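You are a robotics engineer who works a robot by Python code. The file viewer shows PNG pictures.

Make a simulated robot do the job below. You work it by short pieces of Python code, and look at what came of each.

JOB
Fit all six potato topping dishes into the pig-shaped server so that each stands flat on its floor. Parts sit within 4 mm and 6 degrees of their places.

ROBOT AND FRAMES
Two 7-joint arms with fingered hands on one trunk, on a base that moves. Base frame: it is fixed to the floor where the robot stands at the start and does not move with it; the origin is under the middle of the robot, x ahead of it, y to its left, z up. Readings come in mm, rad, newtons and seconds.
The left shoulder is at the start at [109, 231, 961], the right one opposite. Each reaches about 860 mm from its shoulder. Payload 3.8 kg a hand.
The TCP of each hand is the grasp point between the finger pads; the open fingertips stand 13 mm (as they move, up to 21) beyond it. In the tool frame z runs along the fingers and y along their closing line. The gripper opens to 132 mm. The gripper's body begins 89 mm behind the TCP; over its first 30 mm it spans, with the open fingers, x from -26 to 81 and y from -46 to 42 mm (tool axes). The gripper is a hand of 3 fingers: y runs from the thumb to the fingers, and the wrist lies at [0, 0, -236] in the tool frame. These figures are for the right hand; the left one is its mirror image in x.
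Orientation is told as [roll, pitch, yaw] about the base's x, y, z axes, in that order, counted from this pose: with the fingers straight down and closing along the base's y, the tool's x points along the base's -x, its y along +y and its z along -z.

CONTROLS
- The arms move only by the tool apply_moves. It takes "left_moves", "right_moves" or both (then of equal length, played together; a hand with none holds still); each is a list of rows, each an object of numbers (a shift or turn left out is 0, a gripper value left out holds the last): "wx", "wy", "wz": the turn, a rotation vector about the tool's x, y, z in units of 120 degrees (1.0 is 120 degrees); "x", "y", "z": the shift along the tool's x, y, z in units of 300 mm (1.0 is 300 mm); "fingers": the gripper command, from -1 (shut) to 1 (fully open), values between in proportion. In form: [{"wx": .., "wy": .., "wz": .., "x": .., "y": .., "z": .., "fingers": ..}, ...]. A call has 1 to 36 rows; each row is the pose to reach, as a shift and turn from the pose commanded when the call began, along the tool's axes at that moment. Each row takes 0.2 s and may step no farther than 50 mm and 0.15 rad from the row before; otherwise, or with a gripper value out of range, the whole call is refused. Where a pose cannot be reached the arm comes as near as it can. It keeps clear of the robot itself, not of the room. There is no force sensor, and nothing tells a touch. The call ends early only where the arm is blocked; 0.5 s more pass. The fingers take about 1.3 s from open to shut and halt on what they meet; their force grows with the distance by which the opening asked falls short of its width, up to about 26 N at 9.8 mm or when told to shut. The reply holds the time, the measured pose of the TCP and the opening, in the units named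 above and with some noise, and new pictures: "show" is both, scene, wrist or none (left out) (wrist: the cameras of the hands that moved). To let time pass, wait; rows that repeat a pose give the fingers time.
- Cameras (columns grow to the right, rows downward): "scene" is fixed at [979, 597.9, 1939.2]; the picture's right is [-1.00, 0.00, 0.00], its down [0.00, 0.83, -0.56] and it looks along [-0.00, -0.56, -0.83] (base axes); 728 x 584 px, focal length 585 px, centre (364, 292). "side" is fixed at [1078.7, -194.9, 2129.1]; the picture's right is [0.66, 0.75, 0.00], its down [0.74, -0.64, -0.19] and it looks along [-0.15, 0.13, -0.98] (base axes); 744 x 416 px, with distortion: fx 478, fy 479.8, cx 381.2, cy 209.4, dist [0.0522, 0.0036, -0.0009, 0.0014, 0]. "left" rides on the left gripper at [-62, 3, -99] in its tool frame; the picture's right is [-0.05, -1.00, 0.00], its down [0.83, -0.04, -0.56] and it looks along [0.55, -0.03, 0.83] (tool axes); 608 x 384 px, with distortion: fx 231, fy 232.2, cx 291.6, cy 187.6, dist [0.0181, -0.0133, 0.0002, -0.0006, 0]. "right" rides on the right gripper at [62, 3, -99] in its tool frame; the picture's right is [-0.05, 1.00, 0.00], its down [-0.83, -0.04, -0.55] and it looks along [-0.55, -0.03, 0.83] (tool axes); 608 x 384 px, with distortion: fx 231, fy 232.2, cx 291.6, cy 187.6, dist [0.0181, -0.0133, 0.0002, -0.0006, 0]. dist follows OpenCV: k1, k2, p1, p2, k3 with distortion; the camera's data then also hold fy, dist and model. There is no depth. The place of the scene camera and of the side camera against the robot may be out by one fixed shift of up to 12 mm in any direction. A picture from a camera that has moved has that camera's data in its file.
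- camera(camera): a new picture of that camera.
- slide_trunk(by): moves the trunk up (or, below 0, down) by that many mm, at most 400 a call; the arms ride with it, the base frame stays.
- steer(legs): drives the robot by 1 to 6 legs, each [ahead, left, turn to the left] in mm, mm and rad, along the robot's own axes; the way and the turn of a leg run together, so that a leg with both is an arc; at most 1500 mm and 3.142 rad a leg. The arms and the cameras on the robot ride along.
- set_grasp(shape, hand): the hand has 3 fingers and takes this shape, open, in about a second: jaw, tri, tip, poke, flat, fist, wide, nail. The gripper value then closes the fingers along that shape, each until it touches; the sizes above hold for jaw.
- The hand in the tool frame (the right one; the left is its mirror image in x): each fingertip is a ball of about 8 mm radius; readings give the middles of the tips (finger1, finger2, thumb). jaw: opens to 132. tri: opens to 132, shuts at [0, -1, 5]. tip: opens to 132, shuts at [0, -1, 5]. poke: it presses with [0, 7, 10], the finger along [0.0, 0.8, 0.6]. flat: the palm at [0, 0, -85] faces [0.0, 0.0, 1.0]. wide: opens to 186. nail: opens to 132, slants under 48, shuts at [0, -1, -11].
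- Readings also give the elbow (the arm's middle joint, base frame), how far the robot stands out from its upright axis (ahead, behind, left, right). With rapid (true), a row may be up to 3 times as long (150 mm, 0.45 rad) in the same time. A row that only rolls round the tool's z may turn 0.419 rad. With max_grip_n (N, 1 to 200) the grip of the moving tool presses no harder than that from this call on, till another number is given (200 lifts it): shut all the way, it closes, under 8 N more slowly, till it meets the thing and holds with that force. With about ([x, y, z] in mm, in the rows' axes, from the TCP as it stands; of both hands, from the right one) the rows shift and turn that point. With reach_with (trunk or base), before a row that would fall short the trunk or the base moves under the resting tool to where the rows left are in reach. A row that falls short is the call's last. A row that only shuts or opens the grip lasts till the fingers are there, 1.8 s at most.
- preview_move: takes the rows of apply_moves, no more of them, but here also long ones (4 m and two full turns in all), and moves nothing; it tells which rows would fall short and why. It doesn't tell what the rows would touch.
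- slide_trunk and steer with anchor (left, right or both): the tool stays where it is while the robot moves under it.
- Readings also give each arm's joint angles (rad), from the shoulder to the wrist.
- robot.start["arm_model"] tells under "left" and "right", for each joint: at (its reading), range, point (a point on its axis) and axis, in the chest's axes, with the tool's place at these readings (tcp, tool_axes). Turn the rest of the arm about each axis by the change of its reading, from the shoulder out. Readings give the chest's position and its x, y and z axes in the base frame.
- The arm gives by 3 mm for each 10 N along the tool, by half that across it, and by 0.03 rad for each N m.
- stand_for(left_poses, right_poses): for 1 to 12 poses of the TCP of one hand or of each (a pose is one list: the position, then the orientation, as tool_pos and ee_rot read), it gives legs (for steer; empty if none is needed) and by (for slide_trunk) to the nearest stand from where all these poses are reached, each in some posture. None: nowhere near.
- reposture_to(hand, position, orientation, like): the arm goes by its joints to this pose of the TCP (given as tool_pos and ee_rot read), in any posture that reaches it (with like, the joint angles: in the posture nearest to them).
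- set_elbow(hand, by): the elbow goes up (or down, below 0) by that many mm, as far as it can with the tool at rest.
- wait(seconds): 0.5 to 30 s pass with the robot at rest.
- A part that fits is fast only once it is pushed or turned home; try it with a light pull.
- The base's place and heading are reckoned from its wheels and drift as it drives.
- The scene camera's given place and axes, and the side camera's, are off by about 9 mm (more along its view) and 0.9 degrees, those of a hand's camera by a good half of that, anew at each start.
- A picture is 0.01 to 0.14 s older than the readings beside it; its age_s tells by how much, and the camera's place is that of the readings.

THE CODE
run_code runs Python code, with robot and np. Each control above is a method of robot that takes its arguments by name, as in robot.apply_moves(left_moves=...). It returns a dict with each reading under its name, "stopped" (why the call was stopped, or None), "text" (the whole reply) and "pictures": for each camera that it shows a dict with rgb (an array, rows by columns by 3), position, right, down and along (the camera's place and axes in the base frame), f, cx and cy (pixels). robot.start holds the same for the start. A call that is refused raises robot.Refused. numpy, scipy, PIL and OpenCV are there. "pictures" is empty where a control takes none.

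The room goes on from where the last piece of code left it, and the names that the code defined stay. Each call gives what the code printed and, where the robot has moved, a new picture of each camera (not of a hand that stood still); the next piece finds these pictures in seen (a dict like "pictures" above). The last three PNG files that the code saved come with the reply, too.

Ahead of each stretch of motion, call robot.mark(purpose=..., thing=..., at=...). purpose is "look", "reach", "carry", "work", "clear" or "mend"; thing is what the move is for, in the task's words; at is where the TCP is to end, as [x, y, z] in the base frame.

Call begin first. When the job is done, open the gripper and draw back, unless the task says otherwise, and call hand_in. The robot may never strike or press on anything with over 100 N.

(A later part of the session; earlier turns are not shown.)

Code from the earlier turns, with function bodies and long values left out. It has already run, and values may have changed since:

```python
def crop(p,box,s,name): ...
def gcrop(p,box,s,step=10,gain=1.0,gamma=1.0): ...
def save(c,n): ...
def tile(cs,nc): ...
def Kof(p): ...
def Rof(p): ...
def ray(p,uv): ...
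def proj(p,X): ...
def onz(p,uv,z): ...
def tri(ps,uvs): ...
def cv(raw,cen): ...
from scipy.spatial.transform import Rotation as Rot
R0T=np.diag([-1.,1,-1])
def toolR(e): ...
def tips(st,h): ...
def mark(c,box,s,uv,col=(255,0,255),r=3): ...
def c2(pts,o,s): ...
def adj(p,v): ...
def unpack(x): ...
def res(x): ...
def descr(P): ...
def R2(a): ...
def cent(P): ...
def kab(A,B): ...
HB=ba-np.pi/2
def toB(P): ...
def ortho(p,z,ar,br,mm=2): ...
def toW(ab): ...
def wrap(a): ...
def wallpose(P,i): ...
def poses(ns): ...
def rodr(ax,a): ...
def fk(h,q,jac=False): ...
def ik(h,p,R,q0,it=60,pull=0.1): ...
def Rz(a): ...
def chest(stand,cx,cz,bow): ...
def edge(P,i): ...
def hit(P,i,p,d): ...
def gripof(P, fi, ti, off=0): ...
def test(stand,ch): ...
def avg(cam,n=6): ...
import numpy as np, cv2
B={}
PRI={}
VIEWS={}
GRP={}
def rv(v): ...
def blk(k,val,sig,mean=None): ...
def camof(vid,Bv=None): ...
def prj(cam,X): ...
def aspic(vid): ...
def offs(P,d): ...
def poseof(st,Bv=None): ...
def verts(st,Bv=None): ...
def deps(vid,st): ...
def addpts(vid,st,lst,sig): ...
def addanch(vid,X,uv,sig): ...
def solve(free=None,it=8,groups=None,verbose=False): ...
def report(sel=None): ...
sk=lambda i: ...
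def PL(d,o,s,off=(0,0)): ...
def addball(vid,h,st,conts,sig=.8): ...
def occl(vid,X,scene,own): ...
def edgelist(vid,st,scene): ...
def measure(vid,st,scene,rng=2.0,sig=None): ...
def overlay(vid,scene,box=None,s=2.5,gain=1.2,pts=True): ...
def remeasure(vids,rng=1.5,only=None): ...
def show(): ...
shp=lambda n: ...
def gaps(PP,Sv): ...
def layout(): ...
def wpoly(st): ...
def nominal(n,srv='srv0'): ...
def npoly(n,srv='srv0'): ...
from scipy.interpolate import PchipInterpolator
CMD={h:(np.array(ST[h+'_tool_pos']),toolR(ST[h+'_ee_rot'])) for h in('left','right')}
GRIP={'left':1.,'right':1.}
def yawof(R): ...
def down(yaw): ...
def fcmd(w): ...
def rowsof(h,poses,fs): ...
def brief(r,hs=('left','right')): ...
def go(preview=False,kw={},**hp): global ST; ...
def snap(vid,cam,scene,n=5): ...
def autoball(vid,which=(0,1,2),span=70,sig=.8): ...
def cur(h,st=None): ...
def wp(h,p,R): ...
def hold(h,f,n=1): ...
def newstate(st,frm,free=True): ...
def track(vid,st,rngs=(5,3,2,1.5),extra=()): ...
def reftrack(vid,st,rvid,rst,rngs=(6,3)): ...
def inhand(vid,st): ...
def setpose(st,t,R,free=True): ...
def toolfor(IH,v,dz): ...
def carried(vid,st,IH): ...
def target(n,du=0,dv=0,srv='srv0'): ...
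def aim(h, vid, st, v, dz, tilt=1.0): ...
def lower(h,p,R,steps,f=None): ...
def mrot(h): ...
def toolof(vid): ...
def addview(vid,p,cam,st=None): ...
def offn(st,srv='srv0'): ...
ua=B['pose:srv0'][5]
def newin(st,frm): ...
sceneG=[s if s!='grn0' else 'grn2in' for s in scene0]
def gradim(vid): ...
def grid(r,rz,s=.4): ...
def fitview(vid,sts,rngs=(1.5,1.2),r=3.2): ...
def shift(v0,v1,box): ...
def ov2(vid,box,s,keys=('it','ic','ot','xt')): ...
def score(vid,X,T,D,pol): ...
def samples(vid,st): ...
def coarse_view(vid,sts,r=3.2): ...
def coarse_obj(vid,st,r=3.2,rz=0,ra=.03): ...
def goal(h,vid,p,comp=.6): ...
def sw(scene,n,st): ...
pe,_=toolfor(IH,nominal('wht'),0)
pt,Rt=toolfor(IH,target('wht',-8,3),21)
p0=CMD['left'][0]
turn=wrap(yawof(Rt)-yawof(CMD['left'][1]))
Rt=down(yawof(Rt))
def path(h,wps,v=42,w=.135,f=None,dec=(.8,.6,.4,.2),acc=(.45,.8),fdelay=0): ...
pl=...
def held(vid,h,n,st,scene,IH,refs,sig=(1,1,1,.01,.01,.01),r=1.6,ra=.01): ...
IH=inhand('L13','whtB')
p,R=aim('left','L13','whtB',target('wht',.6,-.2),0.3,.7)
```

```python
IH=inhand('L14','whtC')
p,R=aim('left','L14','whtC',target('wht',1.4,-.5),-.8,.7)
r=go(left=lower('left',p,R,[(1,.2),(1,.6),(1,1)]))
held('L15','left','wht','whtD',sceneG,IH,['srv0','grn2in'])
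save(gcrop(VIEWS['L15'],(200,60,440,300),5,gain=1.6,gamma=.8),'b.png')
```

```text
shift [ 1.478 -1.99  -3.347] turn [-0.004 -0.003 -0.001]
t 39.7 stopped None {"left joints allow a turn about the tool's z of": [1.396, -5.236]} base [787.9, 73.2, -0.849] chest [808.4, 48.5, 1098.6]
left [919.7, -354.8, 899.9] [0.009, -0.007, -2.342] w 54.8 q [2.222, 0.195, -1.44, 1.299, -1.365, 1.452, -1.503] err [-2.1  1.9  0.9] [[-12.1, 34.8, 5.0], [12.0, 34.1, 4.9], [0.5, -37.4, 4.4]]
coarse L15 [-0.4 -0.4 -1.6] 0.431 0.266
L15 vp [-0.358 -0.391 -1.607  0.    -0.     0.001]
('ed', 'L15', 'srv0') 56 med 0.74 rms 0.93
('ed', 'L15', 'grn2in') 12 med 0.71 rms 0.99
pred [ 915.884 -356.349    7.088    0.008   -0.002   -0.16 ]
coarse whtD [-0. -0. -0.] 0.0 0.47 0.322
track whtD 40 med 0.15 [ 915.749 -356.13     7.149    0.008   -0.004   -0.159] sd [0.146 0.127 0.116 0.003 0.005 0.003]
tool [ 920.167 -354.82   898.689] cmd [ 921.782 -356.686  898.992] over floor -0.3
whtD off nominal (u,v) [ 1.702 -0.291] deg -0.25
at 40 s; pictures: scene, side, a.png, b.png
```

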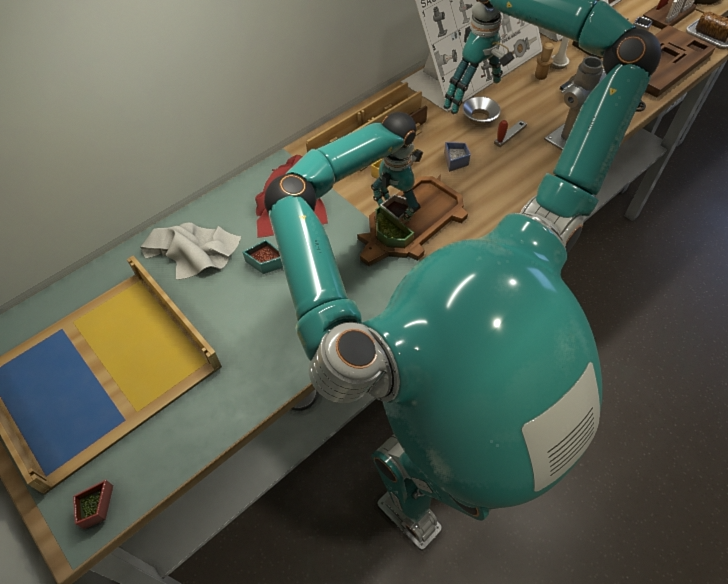

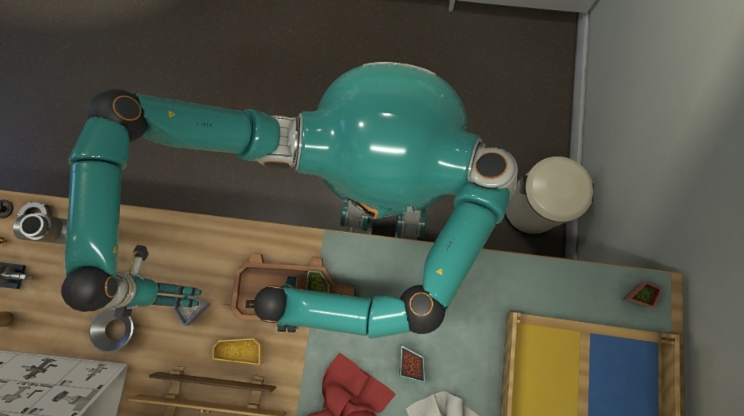

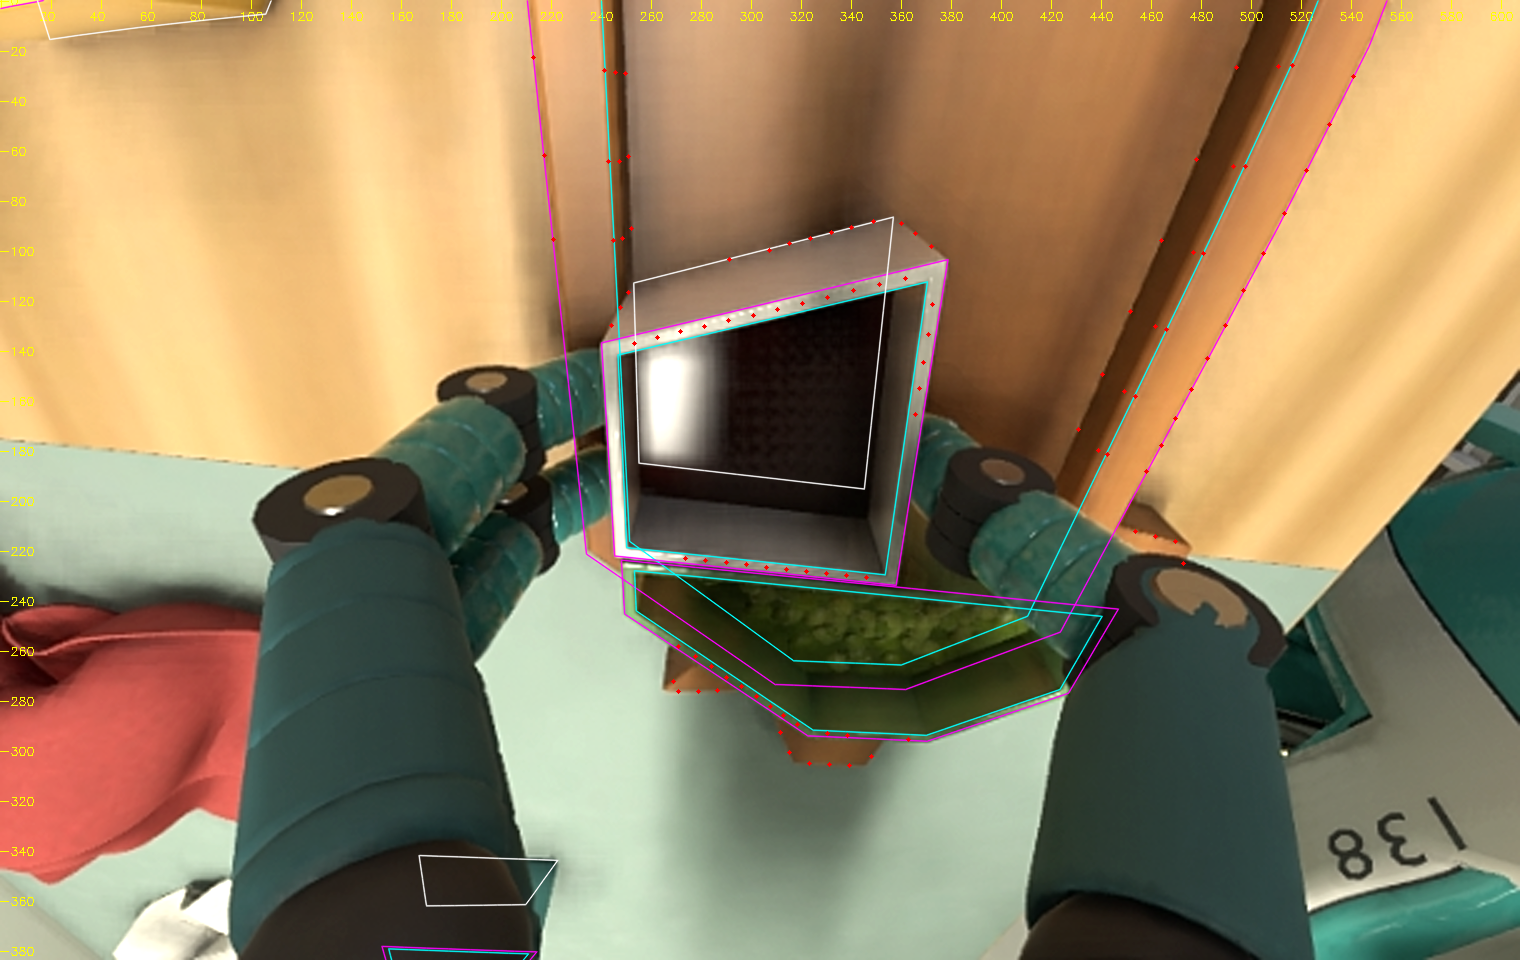

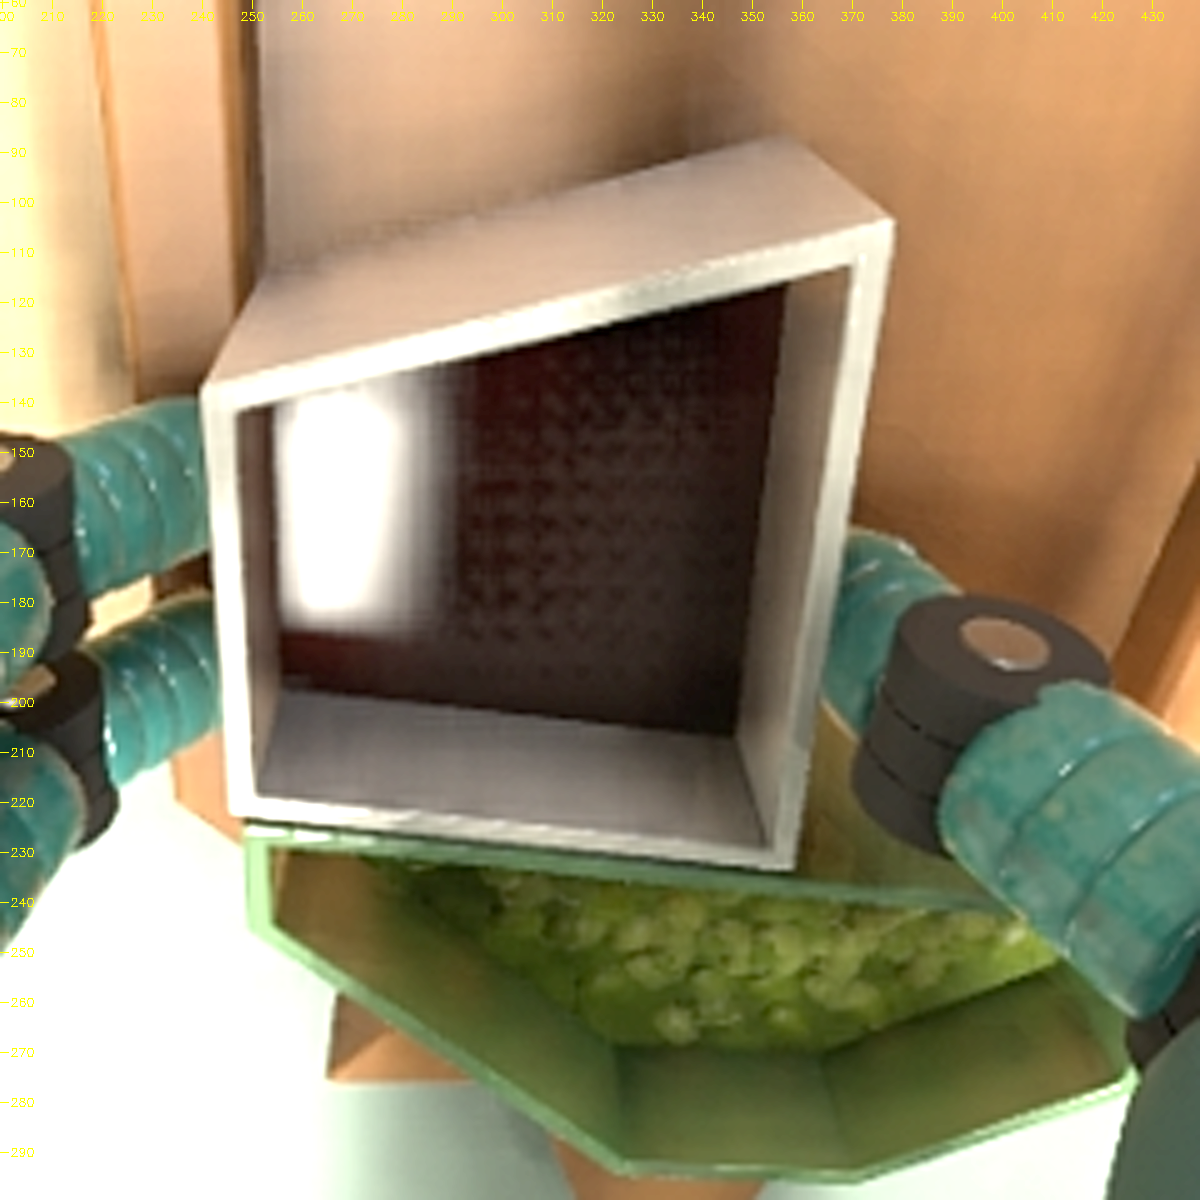

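```python
robot.mark(purpose="clear",thing="white topping dish",at=[920.,-355.,950.])
pc,Rc=CMD['left']; pr=np.array([920.6,-355.6,901.5])
r=go(left=([(pr,Rc)],[fcmd(74)]))
newin('whtin','whtD'); sceneW=sw(sceneG,'wht','whtin'); snap('L16','left',sceneW,4); fitview('L16',['srv0','grn2in']); coarse_obj('L16','whtin',1.6,0,.01); track('L16','whtin',(1.5,1.2)); offn('whtin')
q=aspic('sd0'); print('skirting foot',toB(onz(q,[(565,250),(571,120),(577,15)],0)),'bench end',toB(onz(q,[(683,273),(682,330)],B['glob'][0])))
g,yg,w=gripof(wpoly('red0'),2,None,-3); print(toB(g),np.degrees(wrap(yg-HB)),(cent(wpoly('red0'))-g)@R2(yg))
R=down(yg); print('camera end',toB(np.r_[g,900]+R@np.array([-81,15,-99])),toB(np.r_[g,900]+R@np.array([-81,-15,-99])))
p0=CMD['left'][0]; turn=wrap(yg-yawof(CMD['left'][1])); print(turn)
pl=path('left',[[p0[0],p0[1],945,0],[*(p0[:2]*.85+g*.15),985,turn*.15],[*(p0[:2]*.12+g*.88),980,turn*.88],[*g,945,turn,down(yg)]],v=46,w=.14,f=fcmd(30),fdelay=4); r=go(True,left=pl)
save(gcrop(VIEWS['sd0'],(540,180,744,340),6,gain=1.6),'a.png')
```

```text
t 40.3 stopped None {"left joints allow a turn about the tool's z of": [1.396, -5.236]} base [787.9, 73.2, -0.849] chest [808.7, 48.1, 1098.5]
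left [920.2, -356.1, 899.9] [0.01, -0.007, -2.342] w 59.2 q [2.224, 0.195, -1.44, 1.3, -1.367, 1.452, -1.501] err [-0.4 -0.5 -1.6] [[-11.1, 36.6, 4.1], [11.9, 37.2, 5.3], [-0.1, -39.4, 4.4]]
coarse L16 [-1.2 -0.8 -0.8] 0.442 0.279
L16 vp [-0.746 -0.641 -0.715 -0.001  0.002  0.003]
('ed', 'L16', 'srv0') 56 med 0.72 rms 0.99
('ed', 'L16', 'grn2in') 18 med 0.83 rms 1.29
coarse whtin [-0.4 -0.   0. ] 0.0 0.509 0.371
track whtin 28 med 0.30 [ 915.768 -356.175   -0.027   -0.       0.      -0.159] sd [0.068 0.073 0.046 0.001 0.001 0.002]
whtin off nominal (u,v) [ 1.684 -0.336] deg -0.24
skirting foot [[ 501.146 1440.507]
 [-106.241 1429.555]
 [-640.437 1420.228]] bench end [[ 660.765 1423.37 ]
 [ 802.887 1421.414]]
[[ 706.995 1328.831]] 72.54257584277116 [ -4.402 -26.645]
camera end [[ 716.985 1410.601]] [[ 745.603 1401.601]]
2.7619586528027096
24 every row is in reach
left fingertips at the last pose, as now bent (base frame): [[1456.0, 399.0, 939.0], [1433.0, 390.0, 939.0], [1480.0, 314.0, 940.0]]
at 41 s; pictures: scene, left, side, a.png
```

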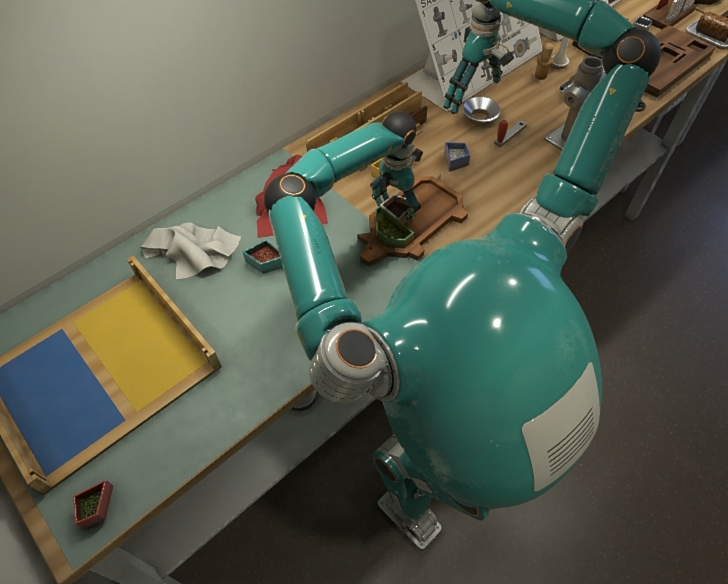

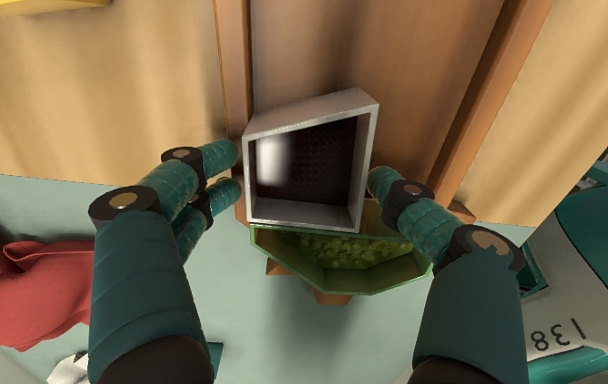

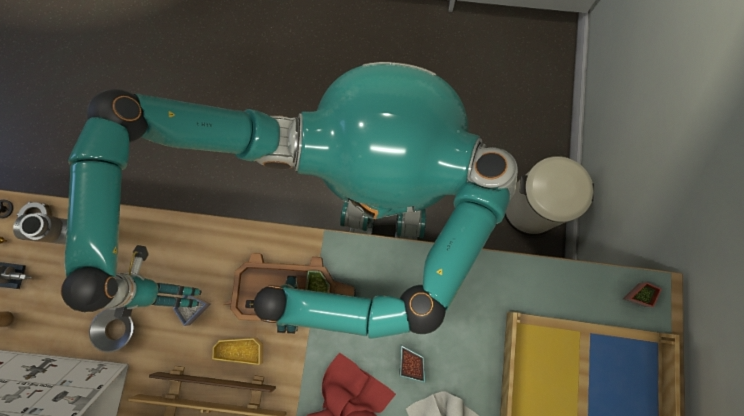

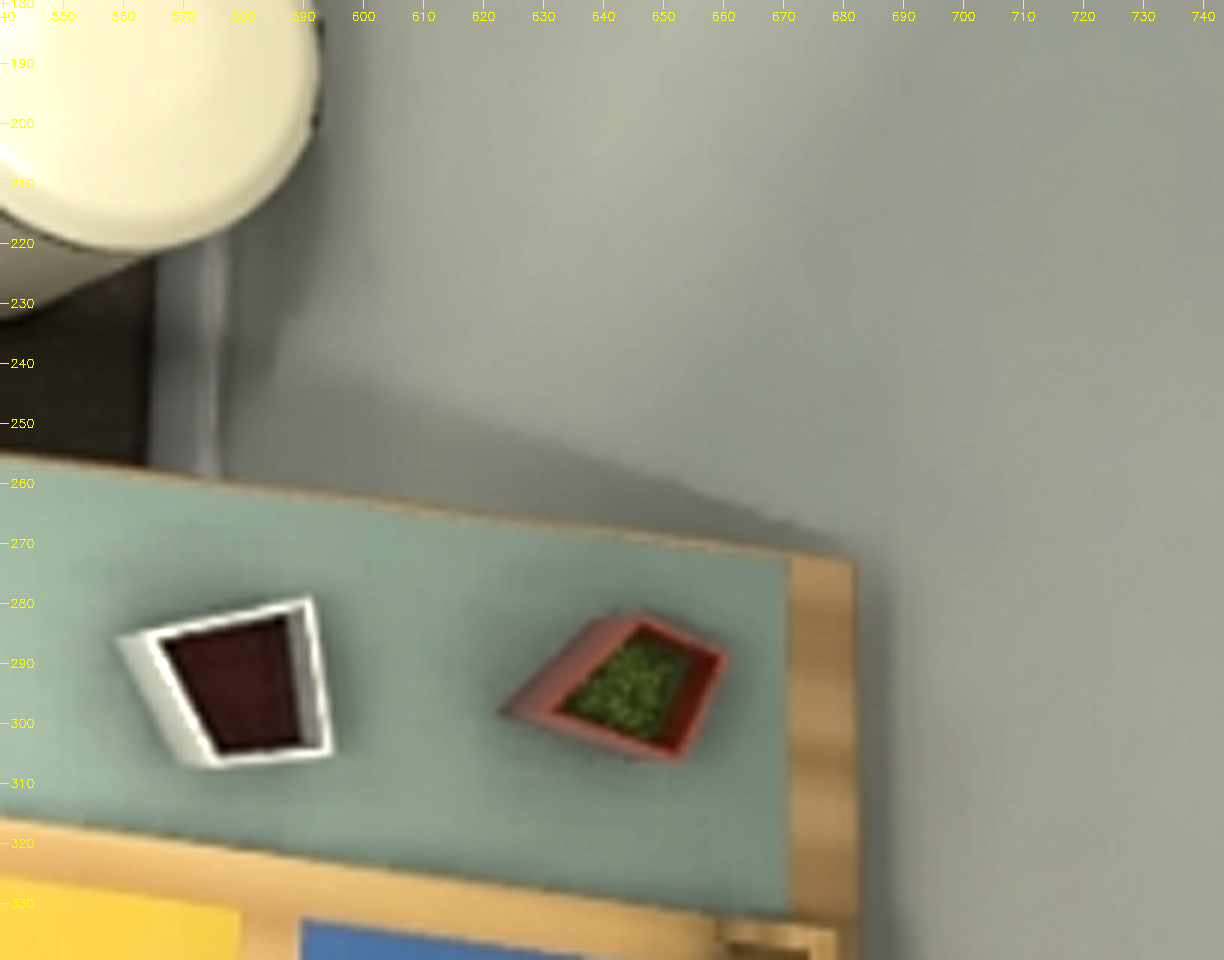

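```python
robot.mark(purpose="reach",thing="red topping dish",at=[float(g[0]),float(g[1]),897.])
r=go(left=pl); snap('L17','left',sceneW,4); snap('sc3','scene',sceneW,6); snap('sd3','side',sceneW,6); snap('R4','right',sceneW,4)
fitview('L17',['red0']); save(overlay('L17',sceneW),'a.png'); save(gcrop(VIEWS['L17'],(220,60,420,240),6,gain=2,gamma=.8),'b.png')
```

```text
t 45.9 stopped None {"left joints allow a turn about the tool's z of": [2.269, -3.84]} base [787.9, 73.2, -0.849] chest [808.1, 48.5, 1099.4]
left [1459.9, 355.5, 945.2] [0.001, 0.004, 0.416] w 28.5 q [2.04, 2.402, -1.766, 1.529, -1.351, 1.557, -0.766] err [-2.7  0.   0.2] [[-12.6, 23.1, 4.6], [11.1, 23.4, 5.5], [-0.2, -24.2, 4.0]]
coarse L17 [0.8 1.2 1.6] 0.496 0.36
L17 vp [-0.025  0.51   0.097  0.001 -0.002  0.001]
('ed', 'L17', 'red0') 32 med 0.39 rms 0.63
at 46 s; pictures: scene, left, side, a.png, b.png
```

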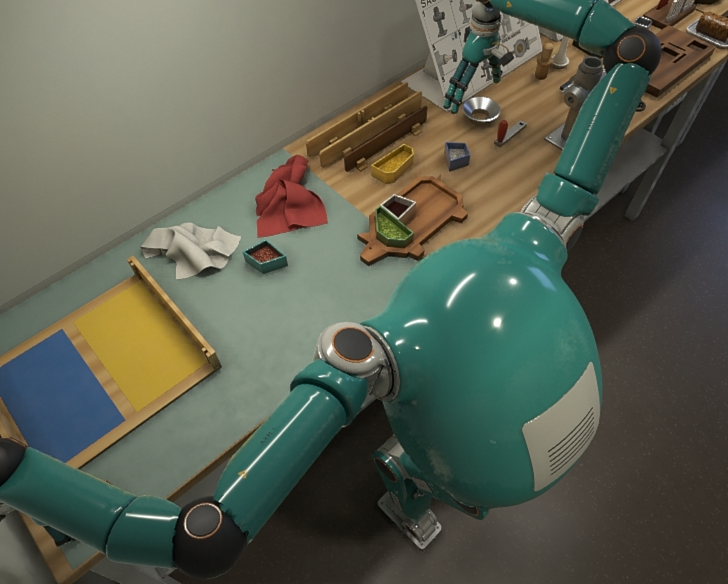

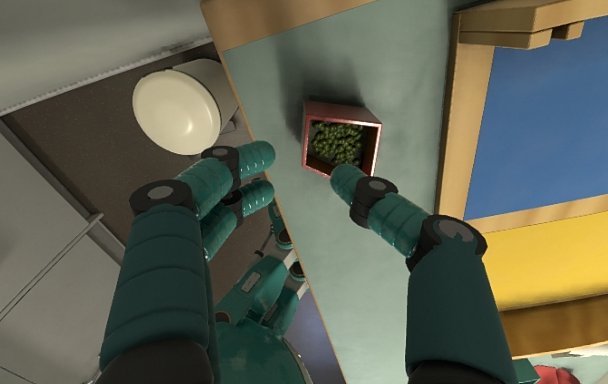

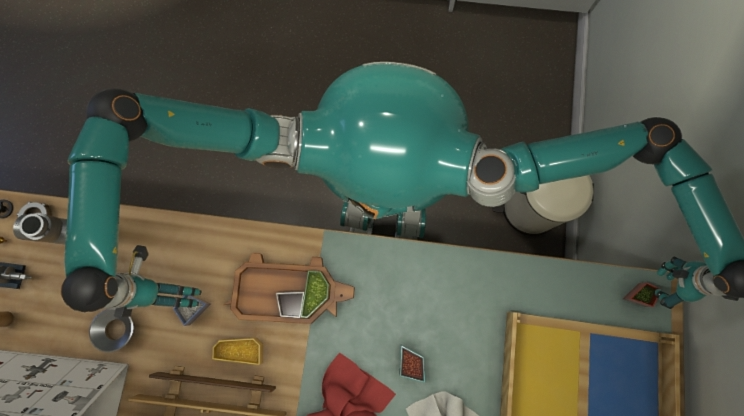

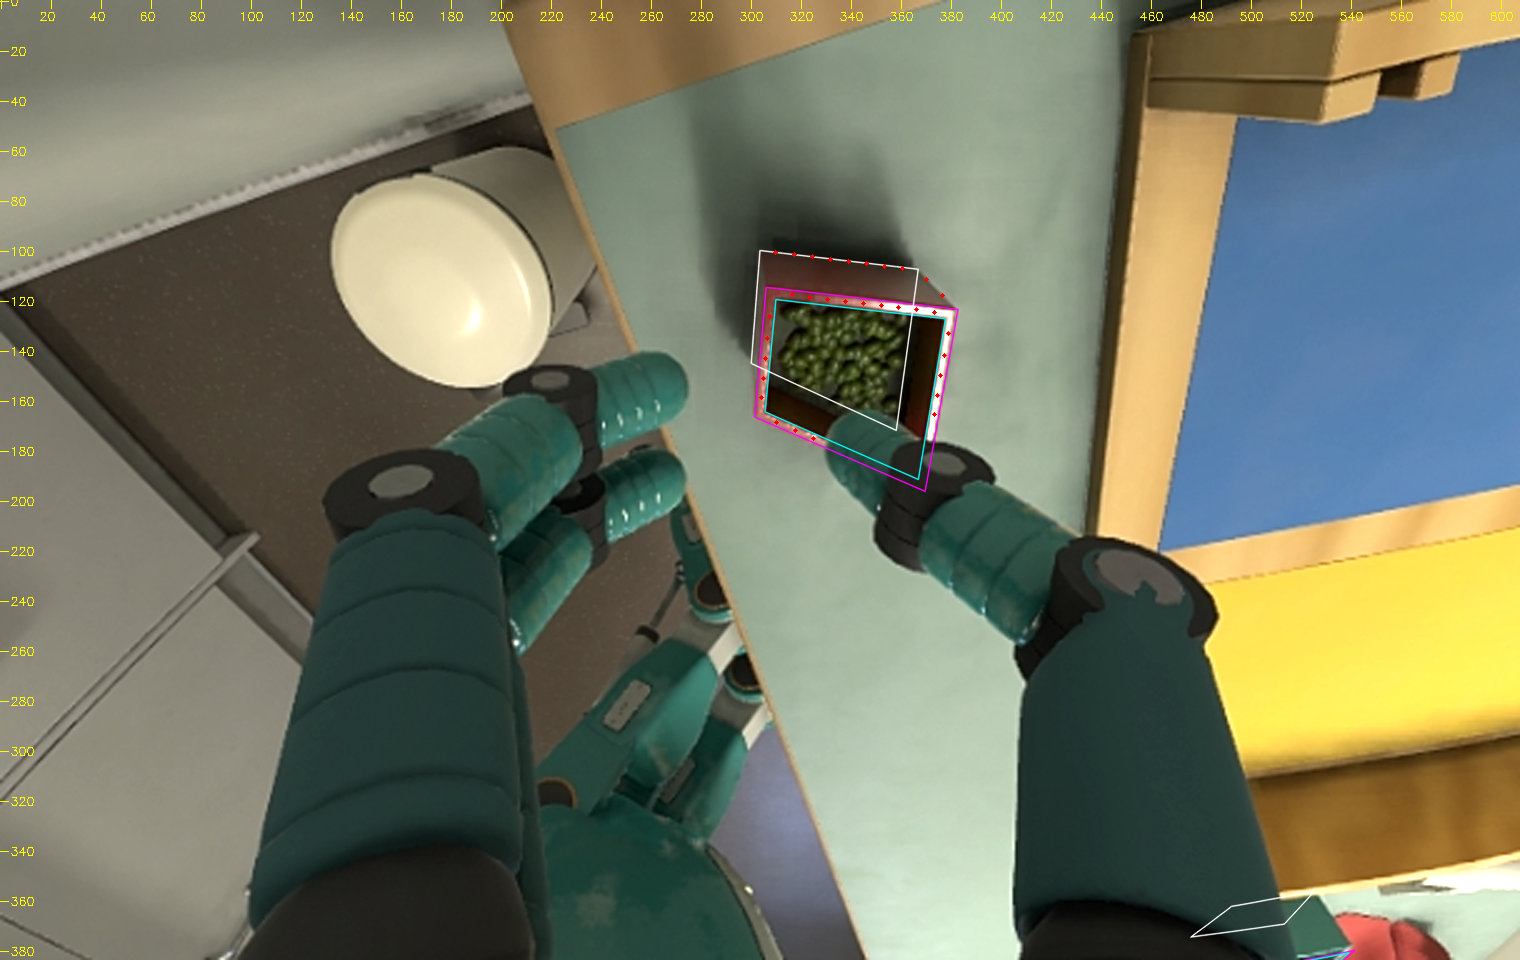

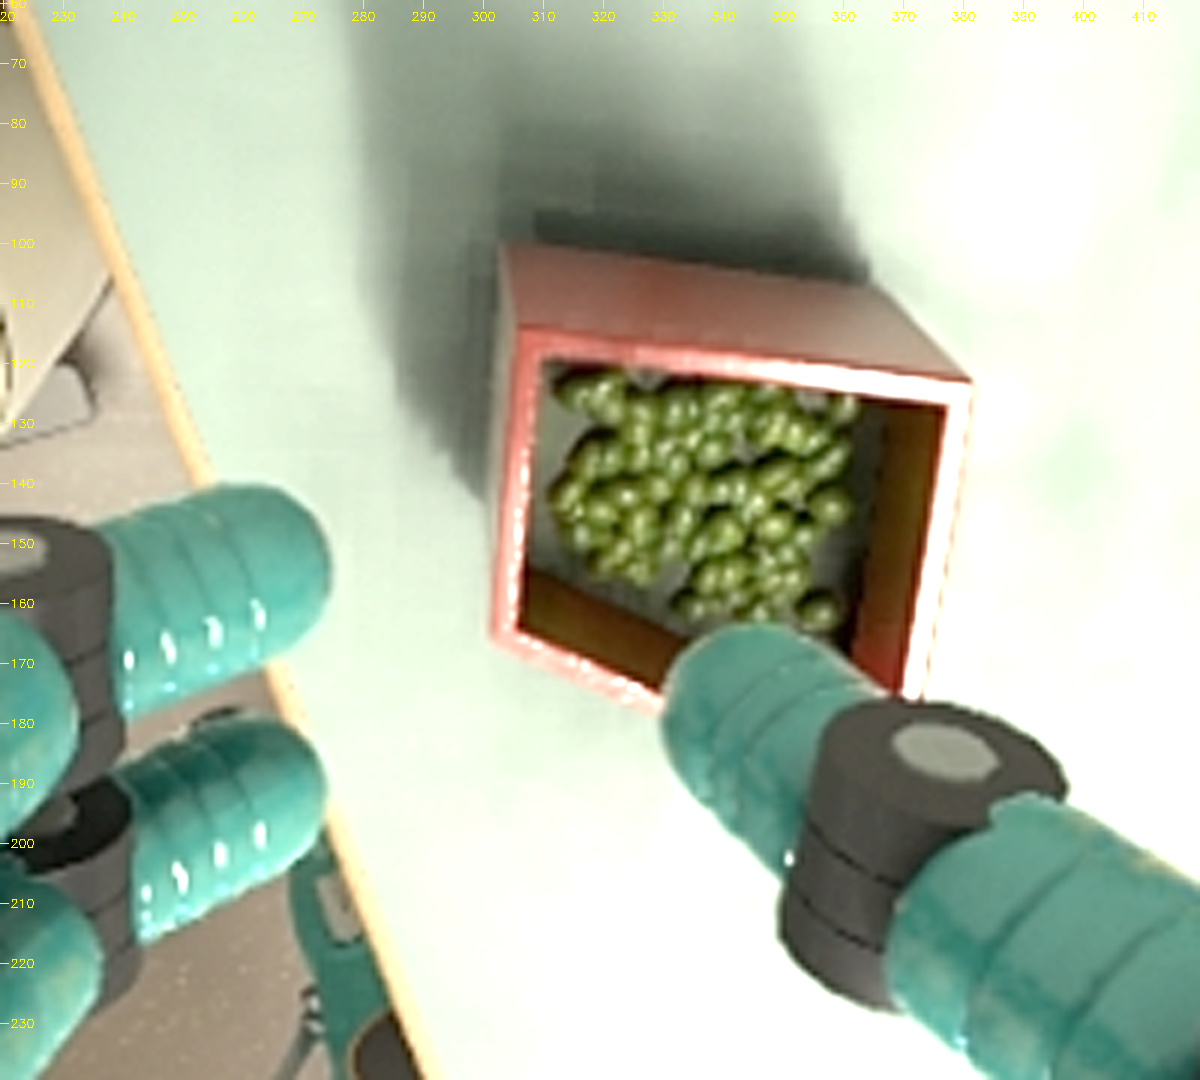

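```python
for s in('grn2in','whtin'):
    remeasure(['sc3','sd3','R4'],1.5,only=[s])
remeasure(['sc3','sd3','R4'],1.5,only=['srv0']); autoball('L17'); remeasure(['L17'],1.5,only=['red0'])
sg=solve(it=4); LAY=layout(); offn('grn2in'); offn('whtin'); descr(shp('red')); print(B['glob'],B['cam:left'])
def filldepth(vid,st,uv,i):
    q=aspic(vid); r_=ray(q,uv)[0]; V=verts(st)['it']; a,b,d,nn=edge(V[:,:2],i); t=((a-q['position'][:2])@nn)/(r_[:2]@nn); return V[0,2]-(q['position']+t*r_)[2]
print(filldepth('L17','red0',c2((868,520),(220,60),6),0),filldepth('L17','red0',c2((600,598),(220,60),6),1),filldepth('L3','grn0',c2((450,1048),(220,20),5),0))
g,yg,w=gripof(wpoly('red0'),2,None,-2.5); print(g,yg,toolof('L17')[0],B['glob'][0]+B['glob'][1])
```

```text
gaps [0.594 1.784] rms 0.1989279572090588
grn2in off nominal (u,v) [0.469 0.725] deg -0.10
whtin off nominal (u,v) [ 1.441 -0.554] deg -0.35
 len [57.463 59.841 37.377 49.783] 
 ang [ 99.341  61.735 112.763  86.161] 
 dir [-150.301   91.434   24.197  -69.642] area -2443
[861.87   38.392   2.761  19.064   7.854  13.864   1.689   0.99 ] [-6.067  0.507 -5.68  -0.001 -0.001  0.003]
22.023522372926777 20.04842439989386 19.519840355579618
[1462.723  354.491] 0.42199405649300736 [1459.782  357.284  943.305] 900.2615465137968
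at 46 s; pictures: none, as the robot has not moved
```

```python
p=goal('left','L17',[*g,897.5],.4); p[2]=898.2; print(p)
r=go(left=path('left',[wp('left',p,down(yg))],v=20,f=fcmd(15)))
snap('L18','left',sceneW,3); fitview('L18',['red0'])
t,R=toolof('L18'); print('tool',t,'grip point in tool',R.T@(np.r_[g,t[2]]-t),yawof(R)-yg)
save(overlay('L18',sceneW,(160,40,460,280),4.5),'a.png')
```

```text
[1463.862  353.76   898.2  ]
t 47.2 stopped None {"left joints allow a turn about the tool's z of": [2.269, -3.84]} base [787.9, 73.2, -0.849] chest [809.1, 49.4, 1099.0]
left [1462.7, 353.9, 899.4] [0.001, 0.003, 0.416] w 15.8 q [2.053, 2.388, -1.904, 1.552, -1.349, 1.422, -0.759] err [-1.2  0.1  1.2] [[-11.7, 13.8, 3.2], [12.3, 12.6, 3.6], [-0.2, -13.3, 2.5]]
coarse L18 [-1.2  0.  -1.2] 0.44 0.296
L18 vp [-1.254  0.81   0.693  0.001 -0.001 -0.   ]
('ed', 'L18', 'red0') 24 med 0.46 rms 0.78
tool [1462.036  356.465  899.795] grip point in tool [ 0.173 -2.083  0.   ] -0.003984462173208803
at 47 s; pictures: scene, left, side, a.png
```

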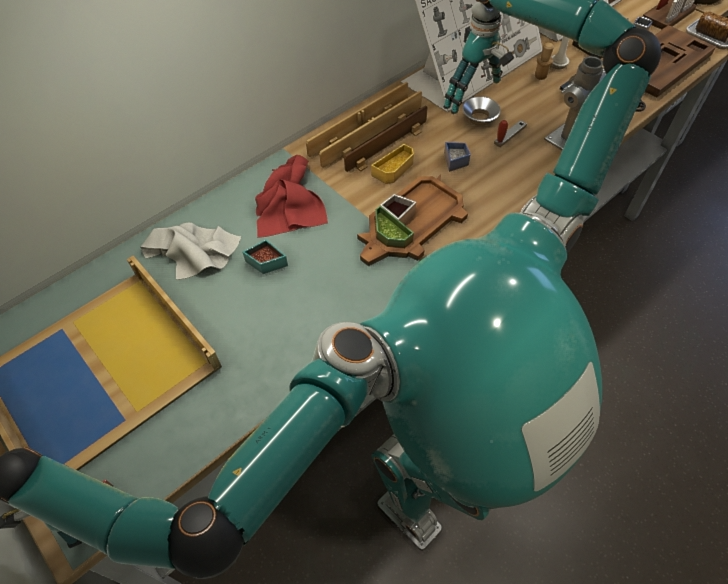

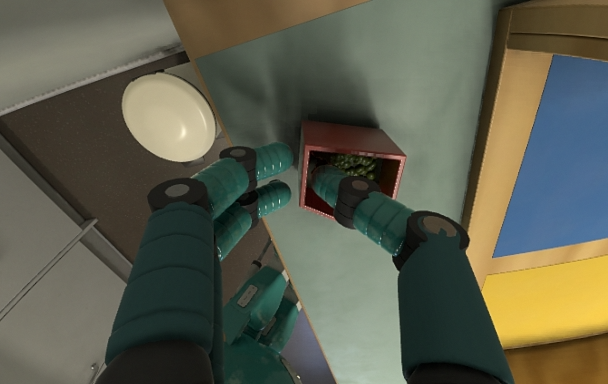

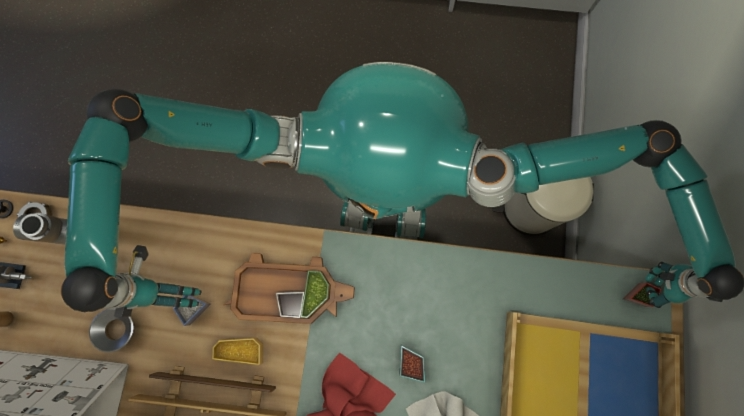

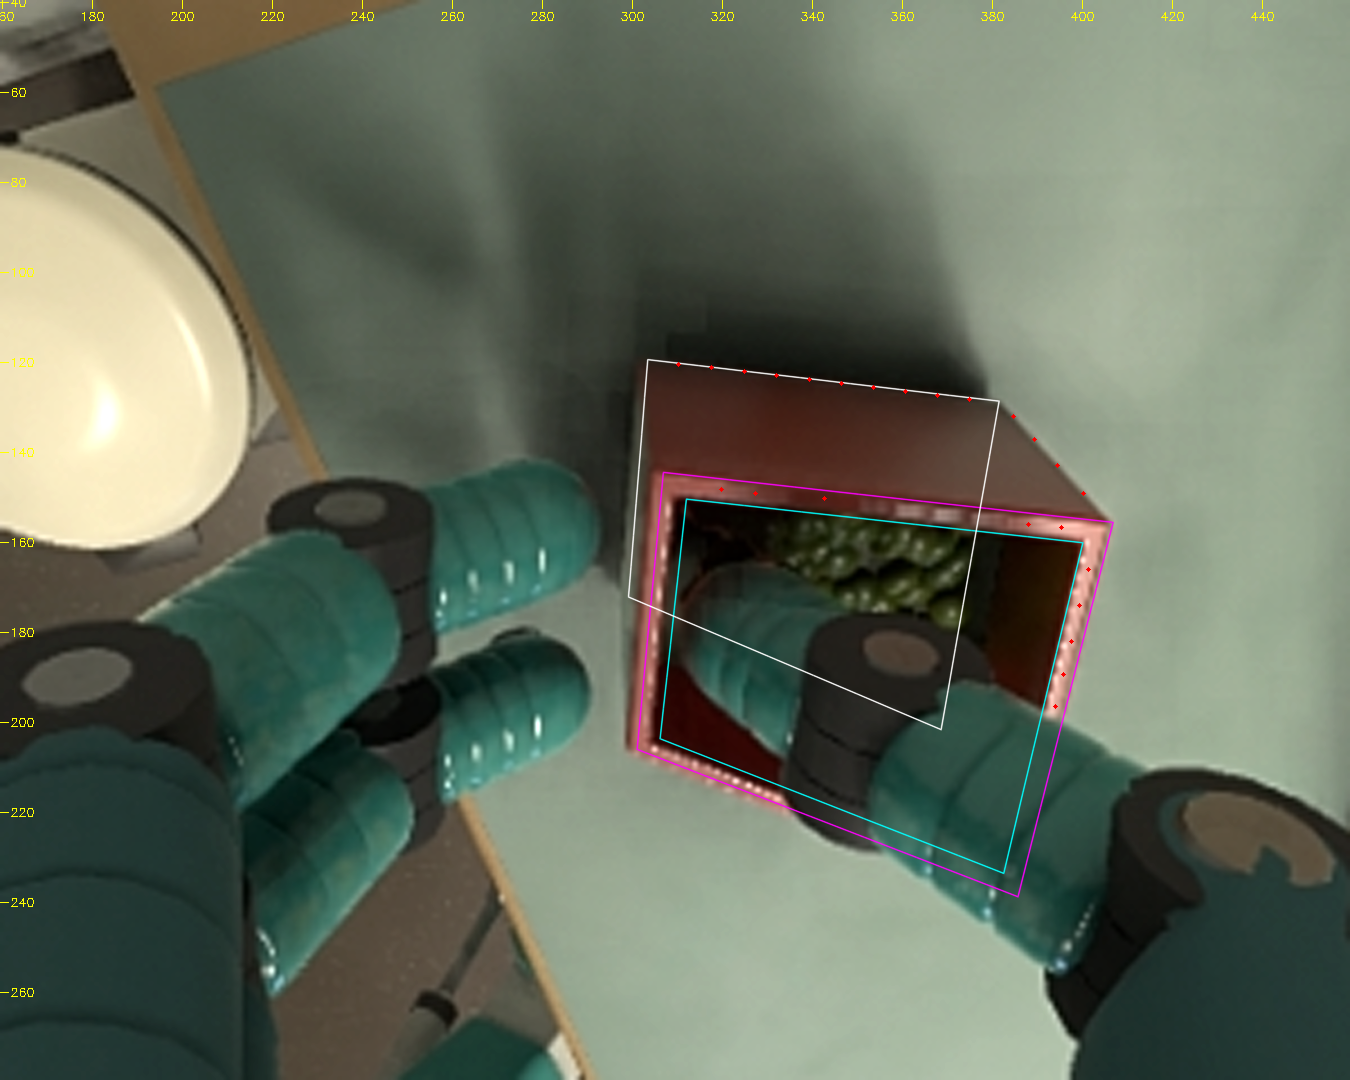

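```python
pc,Rc=CMD['left']; pn=pc+[0.3,-.6,-3.4]
r=go(left=([(pn,Rc),(pn,Rc)],[GRIP['left'],-1.]),kw=dict(max_grip_n=24))
newstate('redA','red0'); snap('L19','left',sw(sceneW,'red','redA'),4)
save(gcrop(VIEWS['L19'],(260,100,430,250),8,gain=2,gamma=.75),'a.png'); save(gcrop(VIEWS['L18'],(260,100,430,250),8,gain=2,gamma=.75),'b.png')
```

```text
t 48.8 stopped None {"left joints allow a turn about the tool's z of": [2.269, -3.84]} base [787.9, 73.2, -0.849] chest [809.1, 49.5, 1099.0]
left [1462.5, 352.9, 894.1] [0.001, 0.003, 0.416] w 0.8 q [2.053, 2.382, -1.918, 1.55, -1.347, 1.407, -0.759] err [-1.7 -0.3 -0.7] [[-11.6, 6.7, 5.3], [12.3, 6.9, 5.0], [0.8, -6.9, 2.9]]
at 49 s; pictures: scene, left, side, a.png, b.png
```

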